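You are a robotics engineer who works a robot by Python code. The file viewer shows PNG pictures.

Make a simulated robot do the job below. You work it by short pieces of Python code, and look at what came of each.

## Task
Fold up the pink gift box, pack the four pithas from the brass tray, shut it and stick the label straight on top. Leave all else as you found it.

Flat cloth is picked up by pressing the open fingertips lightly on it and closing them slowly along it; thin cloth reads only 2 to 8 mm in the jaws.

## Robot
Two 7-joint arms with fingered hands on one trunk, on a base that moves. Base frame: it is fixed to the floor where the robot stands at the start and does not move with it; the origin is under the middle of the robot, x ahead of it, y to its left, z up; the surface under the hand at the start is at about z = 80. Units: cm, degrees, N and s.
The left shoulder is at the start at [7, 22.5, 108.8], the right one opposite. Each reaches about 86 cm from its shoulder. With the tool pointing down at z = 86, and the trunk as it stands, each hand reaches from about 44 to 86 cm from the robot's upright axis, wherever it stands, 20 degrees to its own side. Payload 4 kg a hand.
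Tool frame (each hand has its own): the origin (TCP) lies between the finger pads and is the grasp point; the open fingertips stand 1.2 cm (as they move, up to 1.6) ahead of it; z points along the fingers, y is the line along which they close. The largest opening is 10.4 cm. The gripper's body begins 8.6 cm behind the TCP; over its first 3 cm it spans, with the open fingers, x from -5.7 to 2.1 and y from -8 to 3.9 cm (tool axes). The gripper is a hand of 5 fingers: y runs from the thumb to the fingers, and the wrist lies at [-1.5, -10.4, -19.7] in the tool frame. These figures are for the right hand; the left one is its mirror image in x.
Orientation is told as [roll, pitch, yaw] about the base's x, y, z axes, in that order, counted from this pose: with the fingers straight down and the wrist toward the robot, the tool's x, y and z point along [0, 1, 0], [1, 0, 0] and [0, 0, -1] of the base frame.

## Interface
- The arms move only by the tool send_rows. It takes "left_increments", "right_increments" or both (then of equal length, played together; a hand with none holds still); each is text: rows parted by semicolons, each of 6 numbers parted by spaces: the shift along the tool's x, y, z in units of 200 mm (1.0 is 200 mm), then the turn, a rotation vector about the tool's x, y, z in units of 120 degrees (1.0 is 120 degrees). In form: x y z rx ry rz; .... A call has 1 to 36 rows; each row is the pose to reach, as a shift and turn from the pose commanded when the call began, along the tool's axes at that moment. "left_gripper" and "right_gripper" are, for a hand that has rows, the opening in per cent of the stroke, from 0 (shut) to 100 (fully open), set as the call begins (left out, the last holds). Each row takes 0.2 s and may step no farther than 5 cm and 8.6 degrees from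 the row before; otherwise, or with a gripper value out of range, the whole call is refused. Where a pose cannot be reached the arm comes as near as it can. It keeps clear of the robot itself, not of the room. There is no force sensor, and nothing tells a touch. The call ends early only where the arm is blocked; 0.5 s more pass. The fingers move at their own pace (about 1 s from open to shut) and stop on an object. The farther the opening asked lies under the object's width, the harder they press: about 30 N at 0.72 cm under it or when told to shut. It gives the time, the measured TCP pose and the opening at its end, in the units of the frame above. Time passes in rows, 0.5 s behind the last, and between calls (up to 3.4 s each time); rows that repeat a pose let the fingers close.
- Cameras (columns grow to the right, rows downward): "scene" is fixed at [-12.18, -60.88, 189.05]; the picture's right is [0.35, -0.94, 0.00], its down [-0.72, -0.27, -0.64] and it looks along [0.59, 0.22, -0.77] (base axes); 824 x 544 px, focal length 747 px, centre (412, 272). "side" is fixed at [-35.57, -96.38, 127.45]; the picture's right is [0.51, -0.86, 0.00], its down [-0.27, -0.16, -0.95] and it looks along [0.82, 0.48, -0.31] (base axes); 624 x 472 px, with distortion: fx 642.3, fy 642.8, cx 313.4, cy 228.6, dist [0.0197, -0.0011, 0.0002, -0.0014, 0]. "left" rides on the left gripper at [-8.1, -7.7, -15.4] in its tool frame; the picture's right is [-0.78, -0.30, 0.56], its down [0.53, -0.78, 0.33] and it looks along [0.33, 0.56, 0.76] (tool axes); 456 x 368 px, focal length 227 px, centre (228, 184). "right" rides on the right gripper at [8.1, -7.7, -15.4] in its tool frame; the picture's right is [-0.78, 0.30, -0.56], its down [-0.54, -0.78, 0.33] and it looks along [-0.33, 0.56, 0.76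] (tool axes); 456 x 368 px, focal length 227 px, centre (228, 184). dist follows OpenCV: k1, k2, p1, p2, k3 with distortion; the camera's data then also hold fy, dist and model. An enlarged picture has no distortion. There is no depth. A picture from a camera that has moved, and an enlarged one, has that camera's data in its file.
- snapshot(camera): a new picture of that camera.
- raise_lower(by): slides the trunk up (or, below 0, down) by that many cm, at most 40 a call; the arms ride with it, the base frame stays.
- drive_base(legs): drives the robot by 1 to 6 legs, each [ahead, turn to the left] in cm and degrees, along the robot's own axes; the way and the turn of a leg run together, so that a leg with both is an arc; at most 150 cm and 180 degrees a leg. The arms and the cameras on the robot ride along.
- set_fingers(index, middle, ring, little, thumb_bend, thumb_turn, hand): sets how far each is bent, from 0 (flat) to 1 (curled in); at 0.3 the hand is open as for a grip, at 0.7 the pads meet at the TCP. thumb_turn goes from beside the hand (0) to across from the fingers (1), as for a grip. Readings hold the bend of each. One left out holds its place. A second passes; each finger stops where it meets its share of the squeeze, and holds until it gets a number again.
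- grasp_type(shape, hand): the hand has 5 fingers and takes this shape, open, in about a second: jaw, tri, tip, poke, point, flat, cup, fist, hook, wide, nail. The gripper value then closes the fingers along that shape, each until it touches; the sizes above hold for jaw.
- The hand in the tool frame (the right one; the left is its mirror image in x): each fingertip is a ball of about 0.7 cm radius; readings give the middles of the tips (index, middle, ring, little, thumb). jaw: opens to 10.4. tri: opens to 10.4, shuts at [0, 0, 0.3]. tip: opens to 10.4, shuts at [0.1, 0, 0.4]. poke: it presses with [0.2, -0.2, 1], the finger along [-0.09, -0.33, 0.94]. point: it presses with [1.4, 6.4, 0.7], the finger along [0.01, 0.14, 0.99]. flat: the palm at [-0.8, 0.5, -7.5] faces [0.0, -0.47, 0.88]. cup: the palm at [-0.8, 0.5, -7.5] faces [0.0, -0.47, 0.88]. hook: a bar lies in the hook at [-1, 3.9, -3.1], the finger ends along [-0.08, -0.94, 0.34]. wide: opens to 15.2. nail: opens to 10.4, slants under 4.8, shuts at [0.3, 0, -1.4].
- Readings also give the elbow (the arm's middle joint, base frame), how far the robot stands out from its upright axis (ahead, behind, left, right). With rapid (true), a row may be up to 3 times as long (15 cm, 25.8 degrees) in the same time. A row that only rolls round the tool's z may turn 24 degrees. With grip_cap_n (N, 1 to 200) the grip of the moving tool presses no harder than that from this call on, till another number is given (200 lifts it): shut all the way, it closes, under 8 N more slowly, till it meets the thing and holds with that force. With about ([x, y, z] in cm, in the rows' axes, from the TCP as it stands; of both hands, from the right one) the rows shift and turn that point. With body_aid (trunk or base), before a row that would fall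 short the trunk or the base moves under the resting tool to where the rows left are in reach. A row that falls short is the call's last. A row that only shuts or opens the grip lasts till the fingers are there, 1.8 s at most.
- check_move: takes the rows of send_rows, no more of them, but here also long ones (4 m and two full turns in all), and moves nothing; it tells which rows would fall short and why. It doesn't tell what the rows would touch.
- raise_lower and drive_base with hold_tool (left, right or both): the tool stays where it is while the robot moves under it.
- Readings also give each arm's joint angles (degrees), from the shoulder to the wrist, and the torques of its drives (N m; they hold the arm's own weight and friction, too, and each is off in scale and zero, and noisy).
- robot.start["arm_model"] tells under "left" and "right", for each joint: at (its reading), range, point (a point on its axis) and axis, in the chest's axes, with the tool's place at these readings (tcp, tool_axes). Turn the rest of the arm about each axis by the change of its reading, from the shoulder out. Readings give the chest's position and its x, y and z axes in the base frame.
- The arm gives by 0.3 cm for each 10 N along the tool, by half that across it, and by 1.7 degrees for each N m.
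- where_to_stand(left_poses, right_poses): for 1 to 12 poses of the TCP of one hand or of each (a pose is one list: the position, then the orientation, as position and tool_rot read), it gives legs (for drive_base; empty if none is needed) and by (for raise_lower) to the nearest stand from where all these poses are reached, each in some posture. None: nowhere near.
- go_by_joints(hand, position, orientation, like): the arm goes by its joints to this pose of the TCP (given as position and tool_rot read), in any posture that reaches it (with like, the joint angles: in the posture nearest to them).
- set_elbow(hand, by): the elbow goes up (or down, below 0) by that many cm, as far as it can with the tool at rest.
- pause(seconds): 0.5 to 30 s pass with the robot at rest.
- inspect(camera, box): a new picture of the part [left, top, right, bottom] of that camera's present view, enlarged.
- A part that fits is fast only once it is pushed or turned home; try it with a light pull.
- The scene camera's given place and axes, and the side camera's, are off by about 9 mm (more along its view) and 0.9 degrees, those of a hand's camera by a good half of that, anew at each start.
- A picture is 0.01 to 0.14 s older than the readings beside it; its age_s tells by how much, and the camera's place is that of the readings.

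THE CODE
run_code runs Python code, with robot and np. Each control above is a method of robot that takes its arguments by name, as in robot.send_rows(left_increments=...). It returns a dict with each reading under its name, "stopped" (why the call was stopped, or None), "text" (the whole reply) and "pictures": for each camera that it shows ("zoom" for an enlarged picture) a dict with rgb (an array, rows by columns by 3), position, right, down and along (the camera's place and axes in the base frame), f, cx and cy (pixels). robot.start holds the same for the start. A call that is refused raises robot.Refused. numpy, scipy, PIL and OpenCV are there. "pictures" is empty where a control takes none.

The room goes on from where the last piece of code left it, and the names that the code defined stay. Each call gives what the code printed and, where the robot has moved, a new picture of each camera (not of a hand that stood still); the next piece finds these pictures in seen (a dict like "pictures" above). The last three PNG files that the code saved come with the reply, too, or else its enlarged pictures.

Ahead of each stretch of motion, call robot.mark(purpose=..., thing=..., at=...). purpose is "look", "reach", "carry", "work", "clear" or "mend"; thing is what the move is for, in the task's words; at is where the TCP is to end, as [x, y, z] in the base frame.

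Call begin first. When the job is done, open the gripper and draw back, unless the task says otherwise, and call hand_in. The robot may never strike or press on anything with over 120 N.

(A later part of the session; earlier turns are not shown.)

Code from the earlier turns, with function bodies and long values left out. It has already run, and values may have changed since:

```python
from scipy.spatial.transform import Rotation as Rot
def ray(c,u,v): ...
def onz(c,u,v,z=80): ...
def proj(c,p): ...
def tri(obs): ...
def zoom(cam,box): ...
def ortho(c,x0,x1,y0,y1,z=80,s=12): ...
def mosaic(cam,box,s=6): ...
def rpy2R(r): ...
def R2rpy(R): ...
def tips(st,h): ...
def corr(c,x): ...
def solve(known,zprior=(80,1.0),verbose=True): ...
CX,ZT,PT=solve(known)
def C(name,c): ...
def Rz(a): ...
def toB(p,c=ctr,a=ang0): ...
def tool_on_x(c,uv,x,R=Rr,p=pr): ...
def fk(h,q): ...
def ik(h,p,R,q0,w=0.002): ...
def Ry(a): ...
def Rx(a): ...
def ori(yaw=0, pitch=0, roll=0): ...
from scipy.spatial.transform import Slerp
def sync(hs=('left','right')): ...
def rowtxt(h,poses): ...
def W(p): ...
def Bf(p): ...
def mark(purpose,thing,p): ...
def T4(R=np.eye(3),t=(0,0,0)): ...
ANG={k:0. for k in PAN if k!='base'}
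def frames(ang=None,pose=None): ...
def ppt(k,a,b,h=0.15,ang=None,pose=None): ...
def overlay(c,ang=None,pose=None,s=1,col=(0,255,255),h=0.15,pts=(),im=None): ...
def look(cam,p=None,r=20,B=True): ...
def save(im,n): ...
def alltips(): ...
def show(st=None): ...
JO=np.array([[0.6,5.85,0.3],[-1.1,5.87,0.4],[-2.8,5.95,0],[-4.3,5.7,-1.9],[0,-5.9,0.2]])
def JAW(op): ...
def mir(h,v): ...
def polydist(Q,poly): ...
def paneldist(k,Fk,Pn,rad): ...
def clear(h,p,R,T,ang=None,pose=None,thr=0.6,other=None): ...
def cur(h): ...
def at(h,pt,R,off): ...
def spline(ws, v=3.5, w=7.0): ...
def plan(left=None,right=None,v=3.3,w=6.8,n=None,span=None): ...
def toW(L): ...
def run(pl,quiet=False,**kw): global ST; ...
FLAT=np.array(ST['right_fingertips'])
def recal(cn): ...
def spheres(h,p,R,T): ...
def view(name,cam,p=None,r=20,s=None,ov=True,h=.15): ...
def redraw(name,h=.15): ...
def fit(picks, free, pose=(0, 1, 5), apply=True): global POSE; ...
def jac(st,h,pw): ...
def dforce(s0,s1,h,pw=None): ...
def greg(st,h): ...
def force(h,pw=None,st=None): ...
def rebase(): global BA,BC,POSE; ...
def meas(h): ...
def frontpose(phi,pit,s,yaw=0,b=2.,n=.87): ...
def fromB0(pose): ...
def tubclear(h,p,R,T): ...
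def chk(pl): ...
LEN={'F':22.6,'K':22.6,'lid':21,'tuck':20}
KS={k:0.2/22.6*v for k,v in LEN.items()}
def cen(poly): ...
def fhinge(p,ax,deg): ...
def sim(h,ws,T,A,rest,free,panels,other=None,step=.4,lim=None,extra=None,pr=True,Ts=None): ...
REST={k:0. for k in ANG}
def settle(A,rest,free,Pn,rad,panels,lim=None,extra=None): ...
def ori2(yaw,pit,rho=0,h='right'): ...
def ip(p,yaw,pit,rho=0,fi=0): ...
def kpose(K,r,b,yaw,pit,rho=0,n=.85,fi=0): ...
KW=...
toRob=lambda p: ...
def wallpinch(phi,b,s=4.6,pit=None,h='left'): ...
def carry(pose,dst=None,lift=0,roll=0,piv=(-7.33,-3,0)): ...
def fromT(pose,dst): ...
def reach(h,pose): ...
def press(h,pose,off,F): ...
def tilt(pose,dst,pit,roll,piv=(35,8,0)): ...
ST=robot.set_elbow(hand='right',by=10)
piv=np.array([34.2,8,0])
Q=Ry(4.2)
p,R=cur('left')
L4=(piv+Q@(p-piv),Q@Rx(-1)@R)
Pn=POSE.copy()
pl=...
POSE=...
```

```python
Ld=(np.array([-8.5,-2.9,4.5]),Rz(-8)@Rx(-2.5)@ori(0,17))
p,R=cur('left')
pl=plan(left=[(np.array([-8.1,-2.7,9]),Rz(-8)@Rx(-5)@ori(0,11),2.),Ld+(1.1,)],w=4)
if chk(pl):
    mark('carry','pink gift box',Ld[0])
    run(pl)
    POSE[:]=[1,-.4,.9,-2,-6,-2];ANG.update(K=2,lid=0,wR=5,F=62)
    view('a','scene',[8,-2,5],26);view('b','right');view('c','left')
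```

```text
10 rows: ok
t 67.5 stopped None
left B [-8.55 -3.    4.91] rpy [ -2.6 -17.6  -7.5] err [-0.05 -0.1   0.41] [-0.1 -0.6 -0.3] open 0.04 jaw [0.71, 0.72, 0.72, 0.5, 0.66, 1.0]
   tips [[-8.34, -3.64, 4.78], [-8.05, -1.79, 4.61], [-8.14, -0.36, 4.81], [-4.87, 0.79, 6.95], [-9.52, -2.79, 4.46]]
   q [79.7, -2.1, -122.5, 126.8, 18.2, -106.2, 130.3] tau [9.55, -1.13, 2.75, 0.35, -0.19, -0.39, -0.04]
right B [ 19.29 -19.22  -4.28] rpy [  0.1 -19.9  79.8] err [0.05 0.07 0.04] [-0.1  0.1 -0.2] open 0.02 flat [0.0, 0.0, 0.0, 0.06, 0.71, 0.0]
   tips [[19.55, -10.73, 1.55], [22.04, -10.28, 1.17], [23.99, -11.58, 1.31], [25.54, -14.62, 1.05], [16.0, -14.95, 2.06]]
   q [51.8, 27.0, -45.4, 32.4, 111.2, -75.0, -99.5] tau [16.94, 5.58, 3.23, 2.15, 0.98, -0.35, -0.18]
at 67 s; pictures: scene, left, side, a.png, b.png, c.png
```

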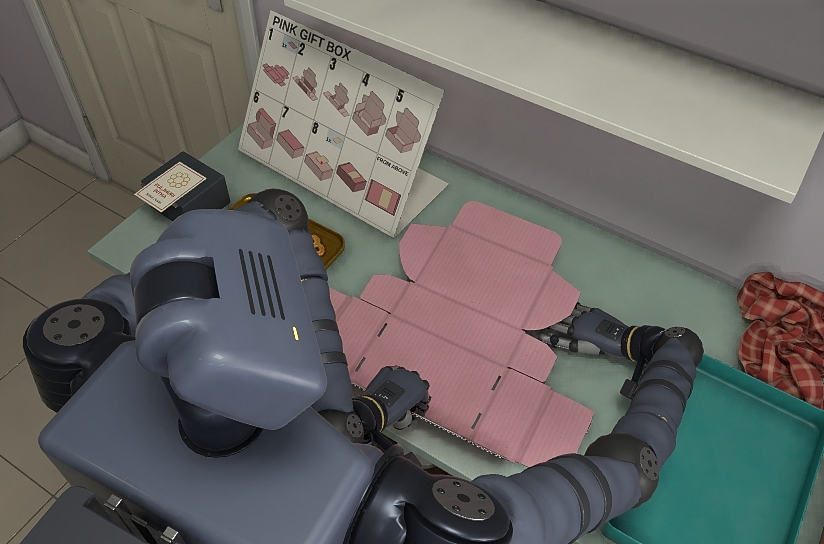

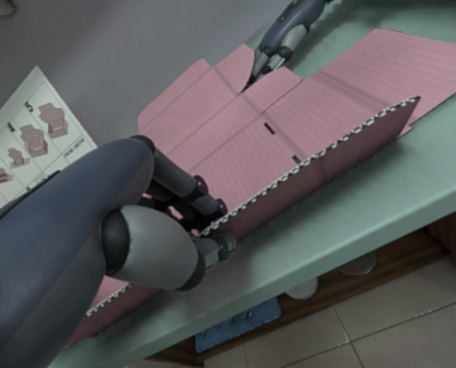

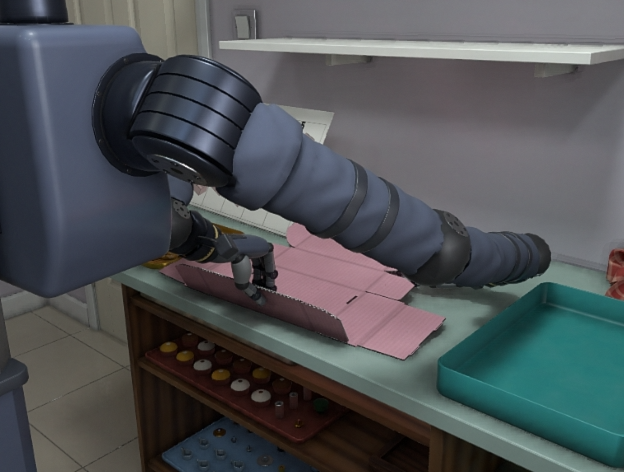

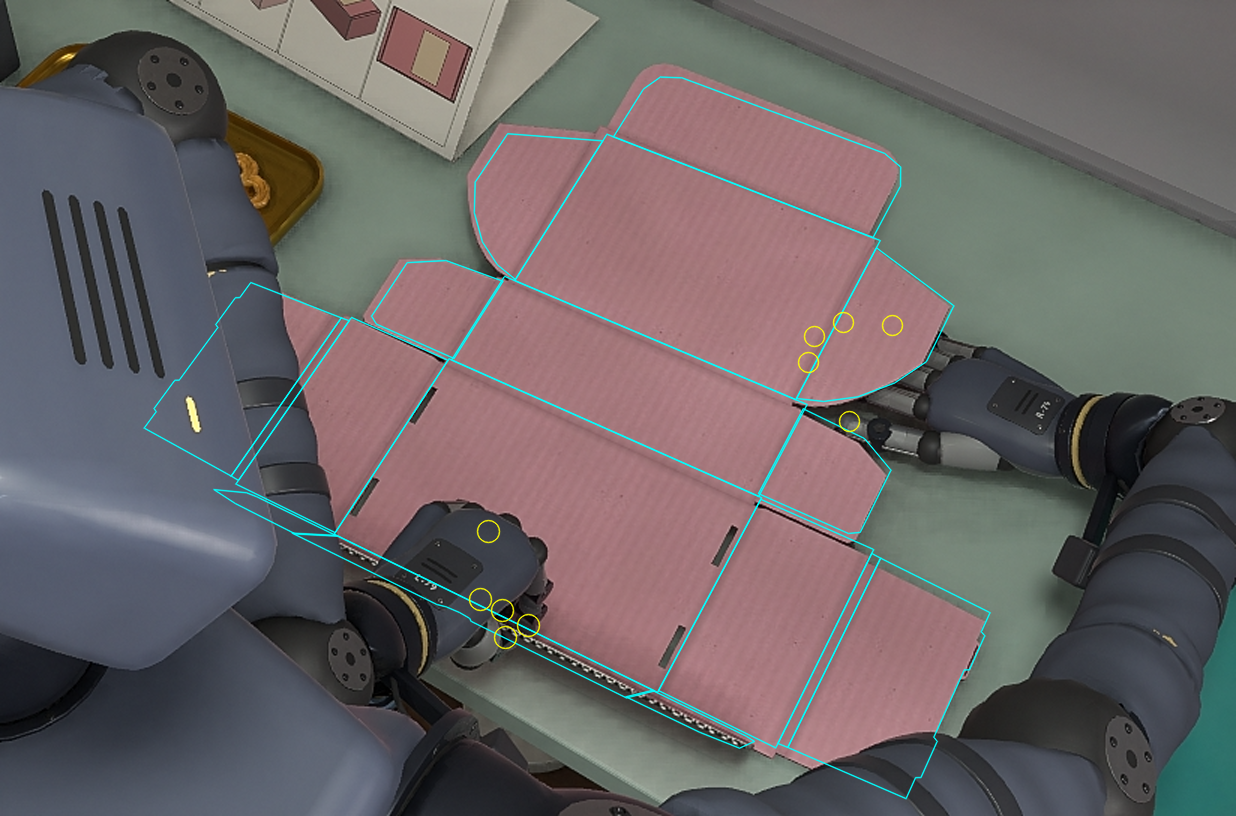

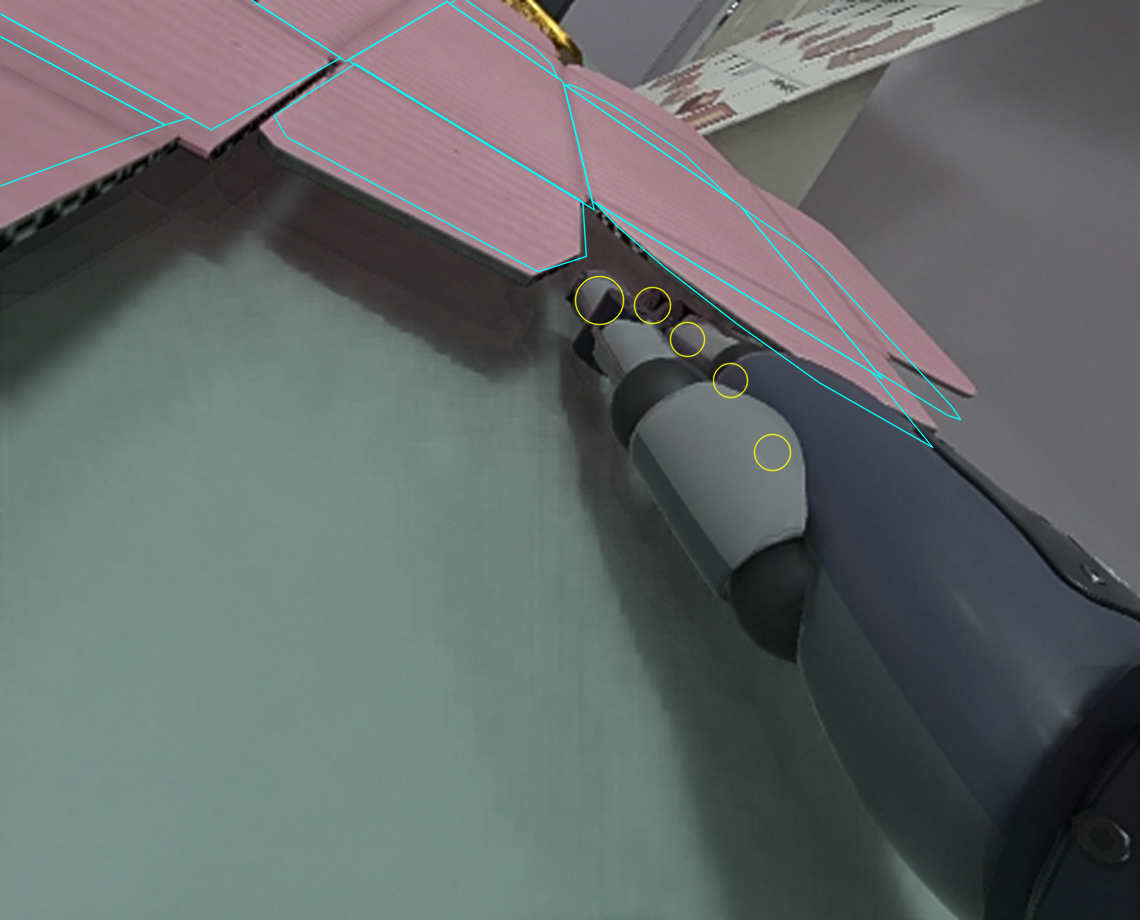

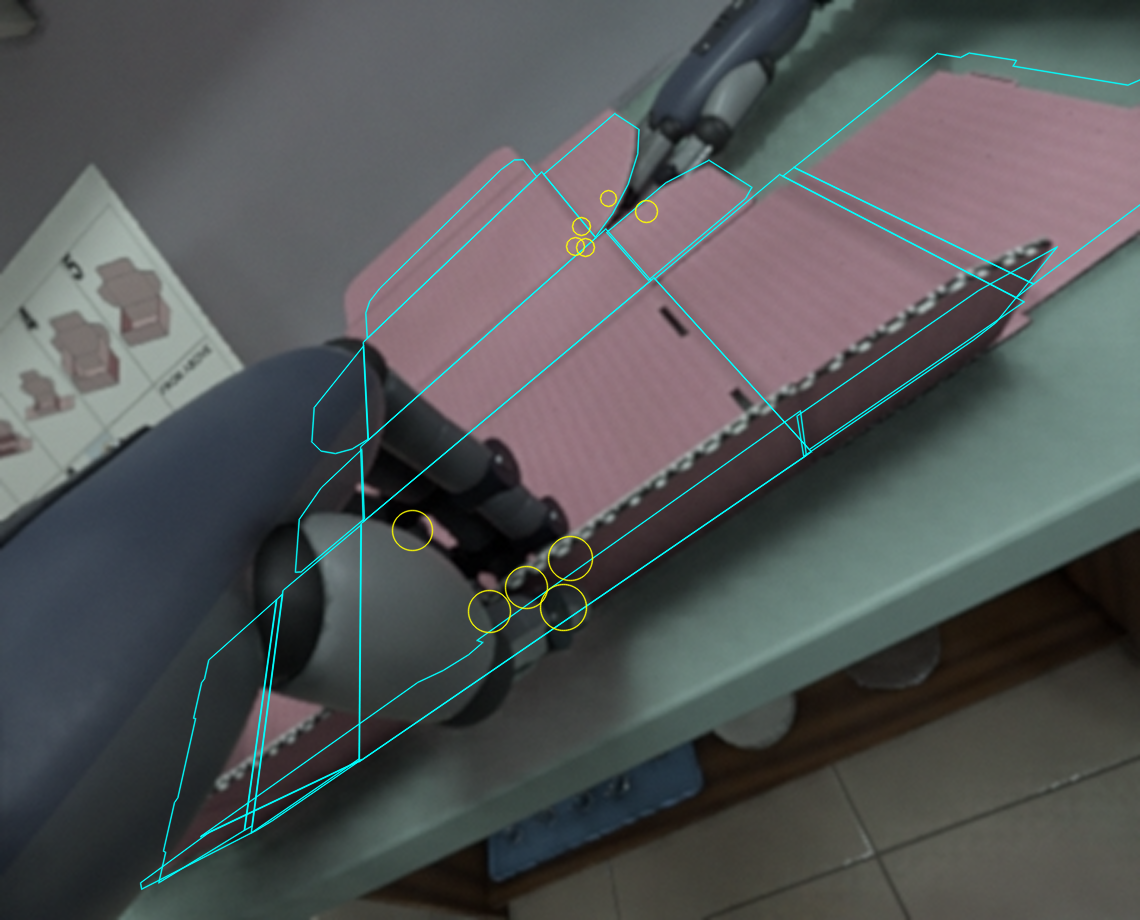

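```python
fit([('a','wR',(25.43,-17),(951,304)),('a','lid',(28.45,-10.5),(876,237)),('a','lid',(14.8,-10.5),(792,402)),('a','lid',(28.45,10.5),(601,127)),('a','lid',(14.8,10.5),(506,277)),('a','wL',(25.43,17),(499,124)),('a','wL',(20.7,17.03),(468,175)),
('a','base',(7.33,11.35),(446,361)),('a','base',(7.33,-11.35),(755,502)),('a','eKR',(12.72,-17.97),(889,472)),('a','iR',(6.5,-27.03),(986,619)),('a','oR',(-7.2,-19.17),(771,757)),('a','base',(-2.3,-10.7),(679,626)),('a','base',(-2.3,11.1),(373,478)),
('b','lid',(14.8,-10.5),(592,198)),('b','eKR',(12.72,-17.97),(528,272)),('b','oR',(7.2,-19.17),(208,152)),('b','wR',(25.43,-17),(935,429))],['K','wR','lid'],pose=range(6))
rebase();print(ST['left_elbow'],Bf(ST['left_elbow']).round(0),'table edge',Bf([42.71,-15.43,ZT]).round(1),Bf([34.97,-56.88,ZT]).round(1))
LH=at('left',[-2.2,-2.2,1.15],ori(-8,-3),JO[1])
LHp=press('left',LH,JO[1],[0,0,-19])
p,R=cur('left')
pl=plan(left=[(p+[.2,.1,.2],ori(-8,9),.25),(LH[0]+[0,0,1.2],LH[1],1.),LHp+(.55,)],w=4)
if chk(pl):
    mark('reach','pink gift box (base)',LH[0])
    run(pl,left_gripper=100,grip_cap_n=200)
    print('L force',force('left',tips(ST,'left')[1]),ST['left_elbow'])
    POSE[:]=0;ANG.update(K=10,lid=3,wR=12,F=58)
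    view('a','scene',[8,-2,3],26);view('b','right')
```

```text
pose [ 0.77 -0.28  0.44 -0.22 -8.9  -1.57] {'K': 1.6, 'wR': 5.7, 'lid': 0.0} res [0.11 0.03 0.15 0.09 0.23 0.12 0.05 0.1  0.1  0.17 0.07 0.09 0.09 0.2
 0.15 0.09 0.16 0.  ]
box [ 50.38 -40.45  79.79] -7.64
[48.18, -17.22, 110.99] [-5. 23. 31.] table edge [-10.9  23.8   0. ] [-13.1 -18.3   0. ]
11 rows: ok
t 70.2 stopped None
left B [-8.65 -2.53  1.67] rpy [ 0.   3.  -8.1] err [ 0.37 -0.2   0.98] [-0.5 -3.  -0.1] open 9.9 jaw [0.3, 0.27, 0.3, 0.3, 0.34, 0.97]
   tips [[-2.93, -3.93, 1.08], [-2.21, -2.32, 1.15], [-2.51, -0.67, 1.42], [-2.27, 0.97, 3.22], [-14.55, -1.68, 1.85]]
   q [80.3, 5.5, -114.3, 120.1, 36.6, -87.3, 115.5] tau [4.92, -0.91, -1.29, 0.31, 2.0, 1.23, -0.08]
right B [ 18.73 -18.33  -4.31] rpy [ -0.2 -19.9  81.3] err [-0.26  0.17  0.01] [-0.1 -0.2 -0.3] open 9.58 flat [0.01, 0.0, 0.0, 0.02, 0.7, 0.0]
   tips [[18.81, -10.1, 1.08], [21.2, -9.34, 0.77], [23.2, -10.57, 1.3], [25.04, -13.42, 1.33], [15.3, -14.01, 1.98]]
   q [51.7, 27.3, -45.4, 33.2, 111.2, -74.8, -99.1] tau [17.9, 5.46, 3.78, 2.35, 1.17, -0.38, 0.04]
L force (array([  0.6,  -1.6, -21.2]), array([-1.37, -0.8 , -0.11,  0.03, -0.04, -0.04,  0.03])) [48.97, -12.91, 110.88]
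at 73 s; pictures: scene, left, side, a.png, b.png
```

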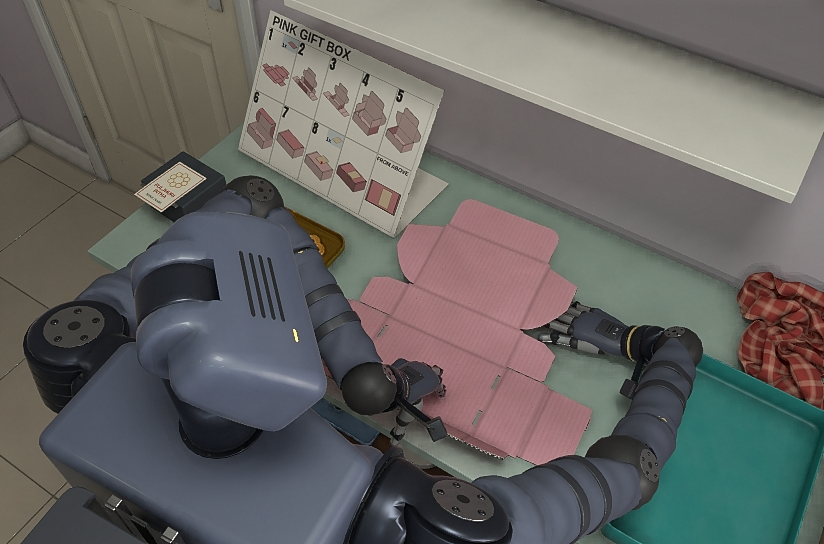

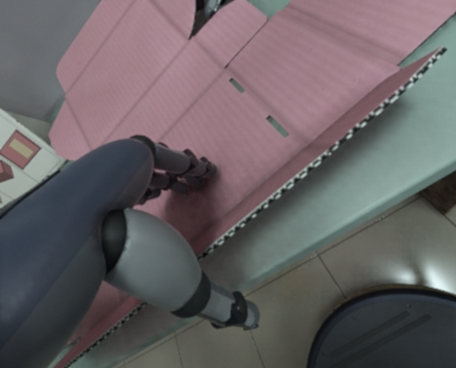

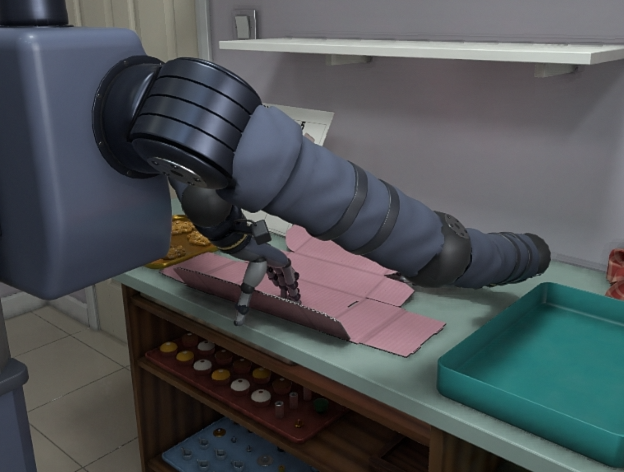

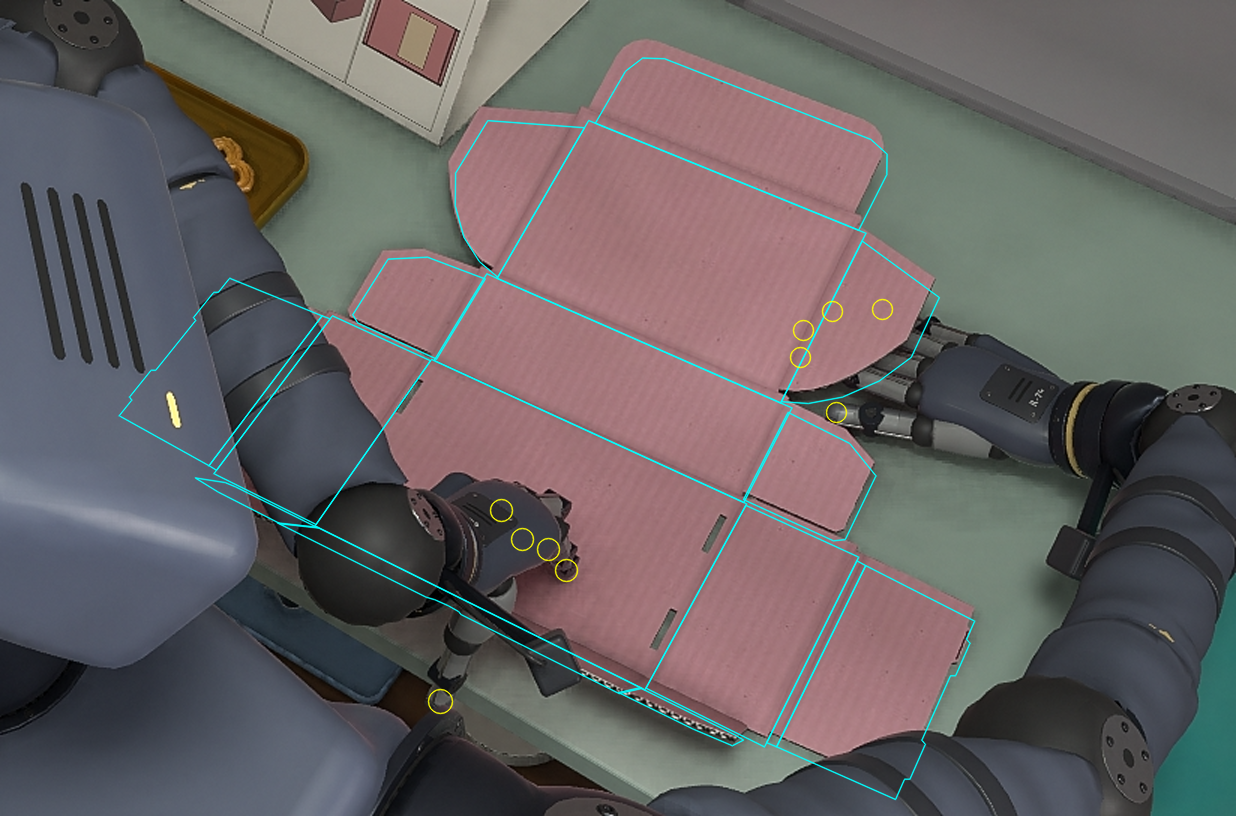

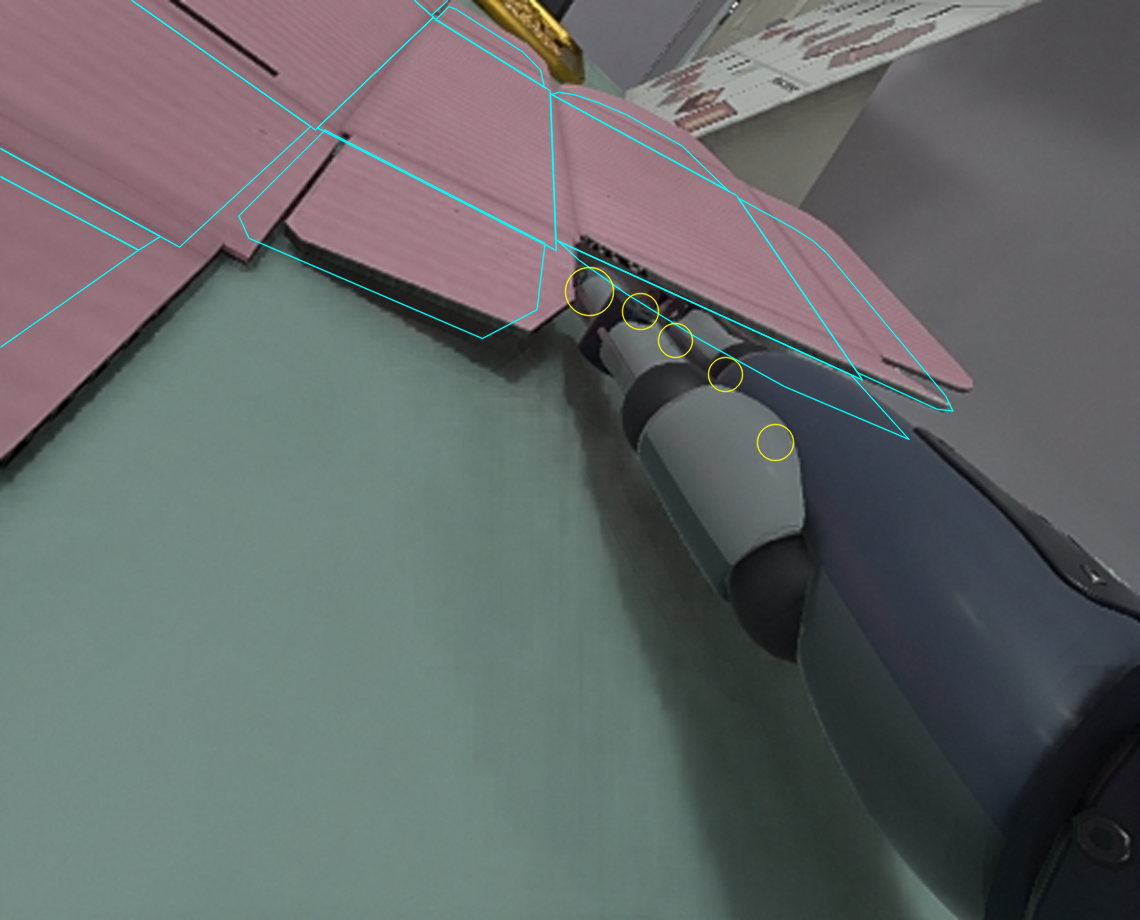

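```python
fit([('a','wR',(25.43,-17),(935,280)),('a','lid',(28.45,-10.5),(862,220)),('a','lid',(14.8,-10.5),(780,390)),('a','lid',(28.45,10.5),(583,107)),('a','lid',(14.8,10.5),(492,268)),('a','wL',(25.43,17),(481,106)),('a','wL',(20.7,17.03),(449,160)),
('a','base',(7.33,11.35),(437,355)),('a','base',(7.33,-11.35),(745,493)),('a','eKR',(12.72,-17.97),(873,461)),('a','iR',(6.5,-27.03),(975,610)),('a','base',(-2.3,-10.7),(671,609)),('a','base',(5.25,11.1),(418,379)),
('b','lid',(14.8,-10.5),(581,236)),('b','eKR',(12.72,-17.97),(530,328)),('b','oR',(7.2,-19.17),(245,258)),('b','wR',(25.43,-17),(950,400)),('b','base',(7.33,-11.35),(345,133))],['K','wR','lid','eKR'])
rebase();show()
print(clear('right',*meas('right'),np.array(ST['right_fingertips']),thr=1.5))
view('a','scene',[16,-15,2],7);view('b','right',[15,-14,2],6,ov=False)
```

```text
pose [0.46 0.2  0.   0.   0.   0.77] {'K': 12.8, 'wR': 15.5, 'lid': 3.1, 'eKR': 1.7} res [0.13 0.28 0.04 0.08 0.15 0.16 0.21 0.35 0.05 0.15 0.16 0.1  0.14 0.11
 0.25 0.22 0.08 0.09]
box [ 50.87 -40.3   79.79] -6.87
t 70.2 stopped None
left B [-9.14 -2.61  1.67] rpy [ 0.   3.  -8.8] err [ 0.37 -0.21  0.98] [-0.6 -3.  -0.1] open 9.9 jaw [0.3, 0.27, 0.3, 0.3, 0.34, 0.97]
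   tips [[-3.44, -4.09, 1.08], [-2.7, -2.48, 1.15], [-2.98, -0.83, 1.42], [-2.72, 0.8, 3.22], [-15.04, -1.68, 1.85]]
   q [80.3, 5.5, -114.3, 120.1, 36.6, -87.3, 115.5] tau [4.92, -0.91, -1.29, 0.31, 2.0, 1.23, -0.08]
right B [ 18.02 -18.77  -4.31] rpy [ -0.2 -19.9  80.6] err [-0.26  0.18  0.01] [-0.1 -0.2 -0.3] open 9.58 flat [0.01, 0.0, 0.0, 0.02, 0.7, 0.0]
   tips [[18.21, -10.55, 1.08], [20.62, -9.82, 0.77], [22.59, -11.08, 1.3], [24.39, -13.96, 1.33], [14.65, -14.41, 1.98]]
   q [51.7, 27.3, -45.4, 33.2, 111.2, -74.8, -99.1] tau [17.9, 5.46, 3.78, 2.35, 1.17, -0.38, 0.04]
{'lid': ('index_tip', 0.84), 'eKR': ('thumb', -0.22), 'wR': ('index', 0.25), 'table': ('middle_tip', 0.07)}
at 78 s; pictures: a.png, b.png
```

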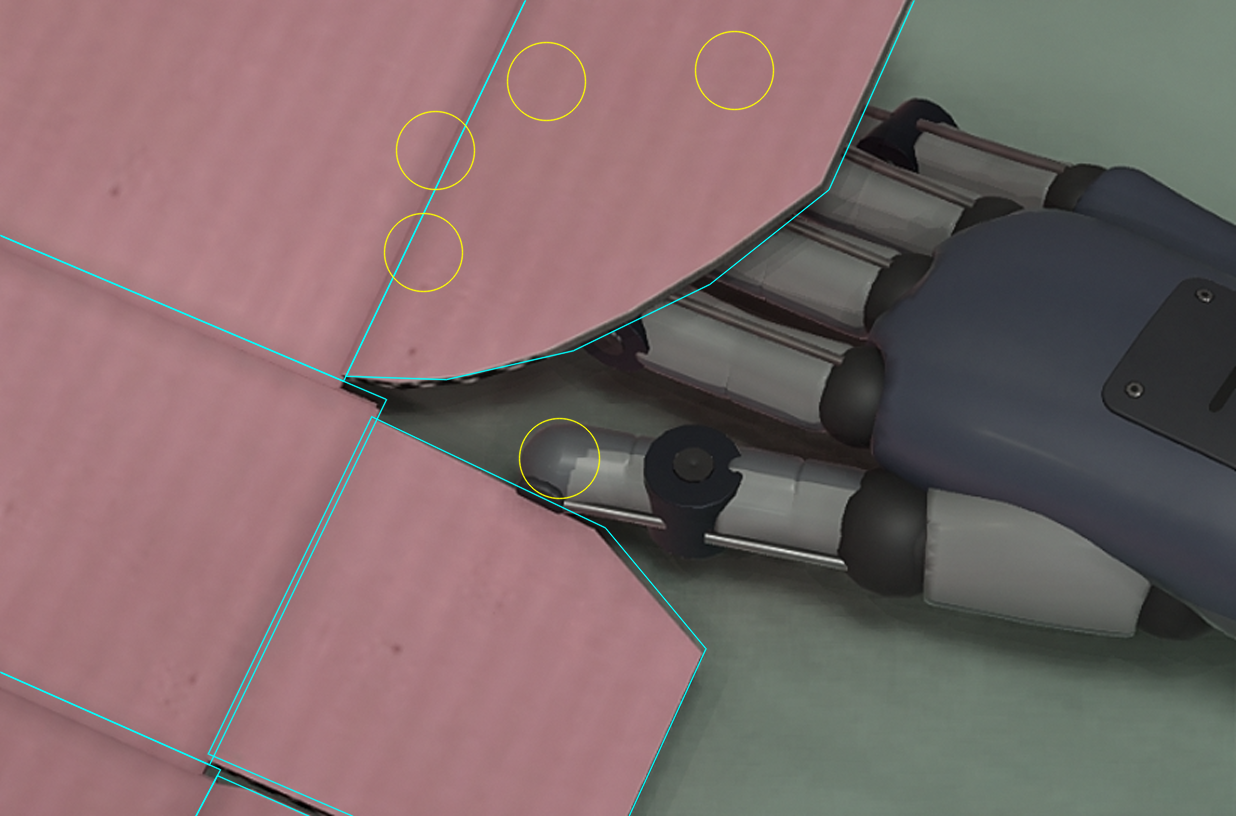

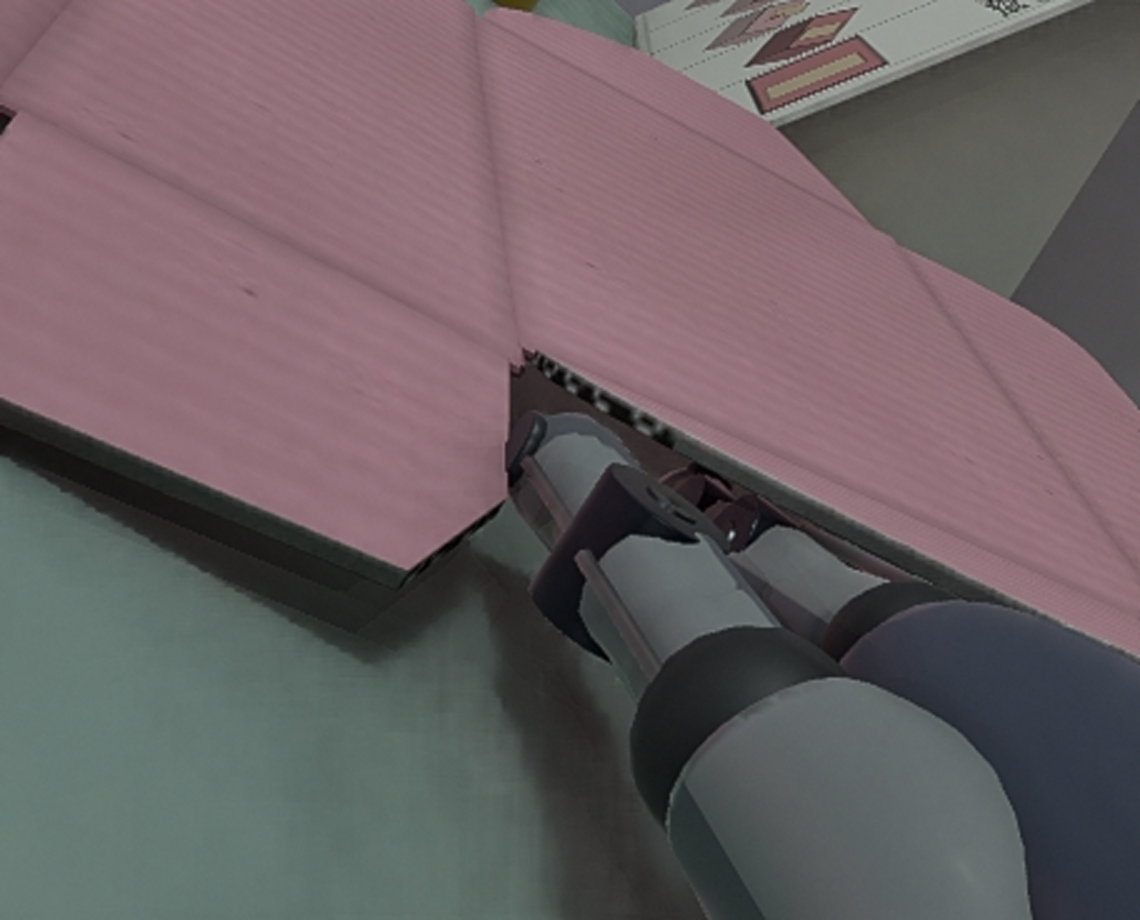

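```python
YA=58.
def setcrease(ya):
    global YA,KS
    YA=ya;KS={k:0.2/np.radians(ya)/22.6*v for k,v in LEN.items()}
def sim(h,ws,T,A,rest,free,panels,other=None,step=.3,lim=None,extra=None,pr=True,Ts=None,watch=()):
    A=dict(A);rest=dict(rest)
    for j in range(1,len(ws)):
        (p0,Q0),(p1,Q1)=ws[j-1][:2],ws[j][:2];sl=Slerp([0,1],Rot.from_matrix([Q0,Q1]))
        T0,T1=(Ts[j-1],Ts[j]) if Ts else (T,T)
        n=int(np.abs(spheres(h,p1,Q1,T1)[1]-spheres(h,p0,Q0,T0)[1])[:85].max()/step)+1
        for u in np.arange(1,n+1)/n:
            N,Pn,rad=spheres(h,p0+(p1-p0)*u,sl(u).as_matrix(),T0+(T1-T0)*u)
            if other is not None: N=N+['o_'+x for x in other[0]];Pn=np.vstack([Pn,other[1]]);rad=np.concatenate([rad,other[2]])
            A=settle(A,rest,free,Pn,rad,panels,lim,extra)
            for k in free: rest[k]=np.clip(rest[k],A[k]-YA,A[k]+YA)
        F=frames(A,np.zeros(6));con={}
        for k in panels:
            d=paneldist(k,F[k],Pn,rad)
            for i in np.where(d<0.005)[0]: con[k+':'+N[i]]=round(con.get(k+':'+N[i],0)-60*min(d[i],0),1)
        wt=[((Pn[N.index(n_)]-F[k][:3,3])@F[k][:3,:3]).round(1).tolist() for k,n_ in watch]
        if pr: print(j,{k:int(round(A[k])) for k in free},{k:float(v) for k,v in con.items()},'low %.1f'%(Pn[:,2]-rad)[:len(Pn)-(len(other[1]) if other else 0)].min(),wt)
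    return A,rest
oth=spheres('left',*meas('left'),JO)
KW=[cur('right'),ip([20.8,-10.3,2.4],79,20,10),ip([21,-9.2,4.6],80,20,24),ip([19.6,-7.6,7],86,19,32),kpose(50,12.3,-6.2,98,14,30,1.3),kpose(70,10.5,-5.2,109,7,20,1.4),kpose(90,8,-4.8,117,0,8,1.6),kpose(110,6.6,-4.8,118,-4,0,1.1),kpose(130,6.2,-5,118,-8),kpose(147,6.1,-5,118,-10),kpose(160,6.1,-5,118,-10)]
print([reach('right',k) for k in KW],[tubclear('right',*k,FLAT)[1] for k in KW])
for ya in (13,58):
    setcrease(ya);A0=dict(ANG);A0.update(K=15,wR=22,lid=4);rs=dict(REST)
    A,rs=sim('right',KW,FLAT,A0,rs,['K','lid','wR','eKR'],['K','lid','wR','eKR','wL','tuck','eKL'],other=oth,watch=[('wR','thumb_tip'),('lid','index_tip')])
```

```text
[62.7, 63.1, 61.8, 61.2, 61.1, 59.9, 58.5, 55.8, 53.2, 51.7, 51.3] [1.6, 2.9, 3.6, 5.2, 8.9, 13.7, 16.9, 18.0, 18.2, 17.9, 16.9]
1 {'K': 13, 'lid': 7, 'wR': 16, 'eKR': 0} {'wR:index': 0.1, 'wR:middle': 1.8} low 1.7 [[17.6, -14.3, -1.0], [20.8, -10.3, -1.4]]
2 {'K': 21, 'lid': 9, 'wR': 21, 'eKR': 0} {'wR:palm': 1.7} low 3.7 [[18.6, -13.3, -1.4], [21.5, -9.2, -1.7]]
3 {'K': 34, 'lid': 9, 'wR': 17, 'eKR': 0} {'wR:palm': 1.5} low 5.9 [[19.0, -12.2, -1.2], [21.1, -7.6, -2.0]]
4 {'K': 50, 'lid': 5, 'wR': 13, 'eKR': 0} {'wR:thumb': 1.0, 'wR:thumb_tip': 1.1} low 8.0 [[18.7, -11.3, -0.7], [19.5, -6.2, -1.7]]
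5 {'K': 71, 'lid': 5, 'wR': 9, 'eKR': 0} {'lid:thumb_tip': 1.1, 'wR:thumb_tip': 1.0} low 8.8 [[18.5, -10.4, -0.7], [17.7, -5.2, -1.7]]
6 {'K': 87, 'lid': 4, 'wR': 9, 'eKR': 0} {'lid:thumb_tip': 2.2} low 7.5 [[17.4, -9.7, -0.6], [15.3, -4.8, -1.1]]
7 {'K': 107, 'lid': 1, 'wR': 9, 'eKR': 0} {'K:index_tip': 3.3} low 5.8 [[16.7, -9.4, -0.6], [14.0, -4.8, -0.6]]
8 {'K': 129, 'lid': 1, 'wR': 9, 'eKR': 0} {'K:index_tip': 3.4} low 4.4 [[16.2, -9.3, -1.7], [13.5, -5.0, -0.6]]
9 {'K': 146, 'lid': -18, 'wR': 9, 'eKR': 0} {'K:index_tip': 8.9, 'tuck:o_wrist': 1.2} low 3.1 [[16.6, -9.1, -1.9], [13.7, -5.0, -0.9]]
10 {'K': 159, 'lid': -35, 'wR': 9, 'eKR': 0} {'K:index_tip': 8.9, 'tuck:o_wrist': 1.3} low 1.9 [[17.0, -9.1, -1.9], [14.1, -5.0, -1.1]]
1 {'K': 12, 'lid': 7, 'wR': 18, 'eKR': 0} {'wR:middle': 0.6} low 1.7 [[17.6, -14.3, -1.0], [20.8, -10.3, -1.3]]
2 {'K': 19, 'lid': 12, 'wR': 22, 'eKR': 0} {'wR:middle': 0.0, 'wR:palm': 0.7} low 3.7 [[18.7, -13.3, -1.3], [21.5, -9.2, -1.5]]
3 {'K': 28, 'lid': 18, 'wR': 18, 'eKR': -1} {'wR:index': 0.1, 'wR:palm': 0.7} low 5.9 [[19.2, -12.3, -0.8], [21.1, -7.6, -1.7]]
4 {'K': 46, 'lid': 18, 'wR': 12, 'eKR': 0} {'wR:thumb': 0.6, 'wR:thumb_tip': 1.2} low 8.0 [[18.8, -11.3, -0.7], [19.3, -6.2, -1.8]]
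5 {'K': 64, 'lid': 24, 'wR': 0, 'eKR': 0} {'lid:thumb_tip': 1.0, 'wR:thumb_tip': 1.0} low 8.8 [[18.5, -10.5, -0.7], [17.5, -5.2, -1.5]]
6 {'K': 83, 'lid': 19, 'wR': 0, 'eKR': 0} {'lid:index_tip': 0.0, 'lid:thumb_tip': 2.1} low 7.5 [[17.3, -9.8, -0.7], [15.2, -4.8, -0.7]]
7 {'K': 107, 'lid': 3, 'wR': 0, 'eKR': 0} {'K:index_tip': 2.9} low 5.8 [[16.6, -9.5, -0.9], [13.9, -4.8, -0.6]]
8 {'K': 130, 'lid': 4, 'wR': 0, 'eKR': 0} {'K:index_tip': 3.0, 'tuck:o_wrist': 0.0} low 4.4 [[16.1, -9.6, -2.0], [13.5, -5.0, -0.6]]
9 {'K': 146, 'lid': -19, 'wR': 0, 'eKR': 1} {'K:index_tip': 4.5, 'tuck:o_wrist': 0.4} low 3.1 [[16.6, -9.5, -2.2], [13.8, -5.0, -1.0]]
10 {'K': 159, 'lid': -36, 'wR': 0, 'eKR': 1} {'K:index_tip': 6.0, 'lid:o_palm': 0.7, 'tuck:o_wrist': 0.3} low 1.9 [[17.1, -9.5, -2.2], [14.1, -5.0, -1.2]]
at 78 s; pictures: none, as the robot has not moved
```

```python
pl=plan(right=[KW[1]+(.8,),KW[2]+(1.,)]+[k+(1.5,) for k in KW[3:7]],w=5)
if chk(pl):
    mark('work','pink gift box (back wall)',KW[6][0])
    run(pl)
    print('R',force('right',tips(ST,'right')[0]),'L',force('left',tips(ST,'left')[1]))
    ANG.update(K=86,lid=6,wR=8,eKR=0)
    view('a','scene',[3,-2,10],24);view('b','side',[3,-2,12],22);view('c','left')
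```

```text
20 rows: ok
t 84.6 stopped None
left B [-8.61 -2.56  1.89] rpy [ 0.2  2.3 -8.7] err [ 0.9  -0.16  1.2 ] [-0.5 -3.8  0. ] open 9.73 jaw [0.3, 0.3, 0.3, 0.3, 0.35, 0.97]
   tips [[-2.9, -4.04, 1.37], [-2.66, -2.34, 1.27], [-2.45, -0.78, 1.72], [-2.22, 0.85, 3.53], [-14.45, -1.67, 2.06]]
   q [80.5, 5.5, -114.3, 120.0, 36.2, -87.5, 115.6] tau [2.23, -1.96, -2.23, 2.68, 3.38, 2.25, -0.17]
right B [ 14.98 -12.49   6.35] rpy [-6.000e+00 -1.000e-01  1.227e+02] err [-0.26 -0.3   0.39] [0.1 0.5 0.8] open 0.0 flat [0.0, 0.0, 0.0, 0.02, 0.32, 0.0]
   tips [[8.58, -5.14, 8.68], [10.0, -3.16, 8.47], [12.23, -2.68, 9.12], [15.28, -3.63, 10.25], [7.84, -10.34, 10.78]]
   q [65.9, 26.5, -61.1, 55.2, 100.1, -91.6, -99.6] tau [16.22, -0.61, 3.94, 1.52, 0.89, 0.35, -0.01]
R (array([-0.4,  2.6, -2. ]), array([ 0.12, -0.77, -0.23, -1.02,  0.08,  0.02, -0.07])) L (array([ -6. ,  -1.7, -23.5]), array([-0.91, -0.09,  0.14, -0.05, -0.01, -0.02, -0.04]))
at 90 s; pictures: scene, right, side, a.png, b.png, c.png
```

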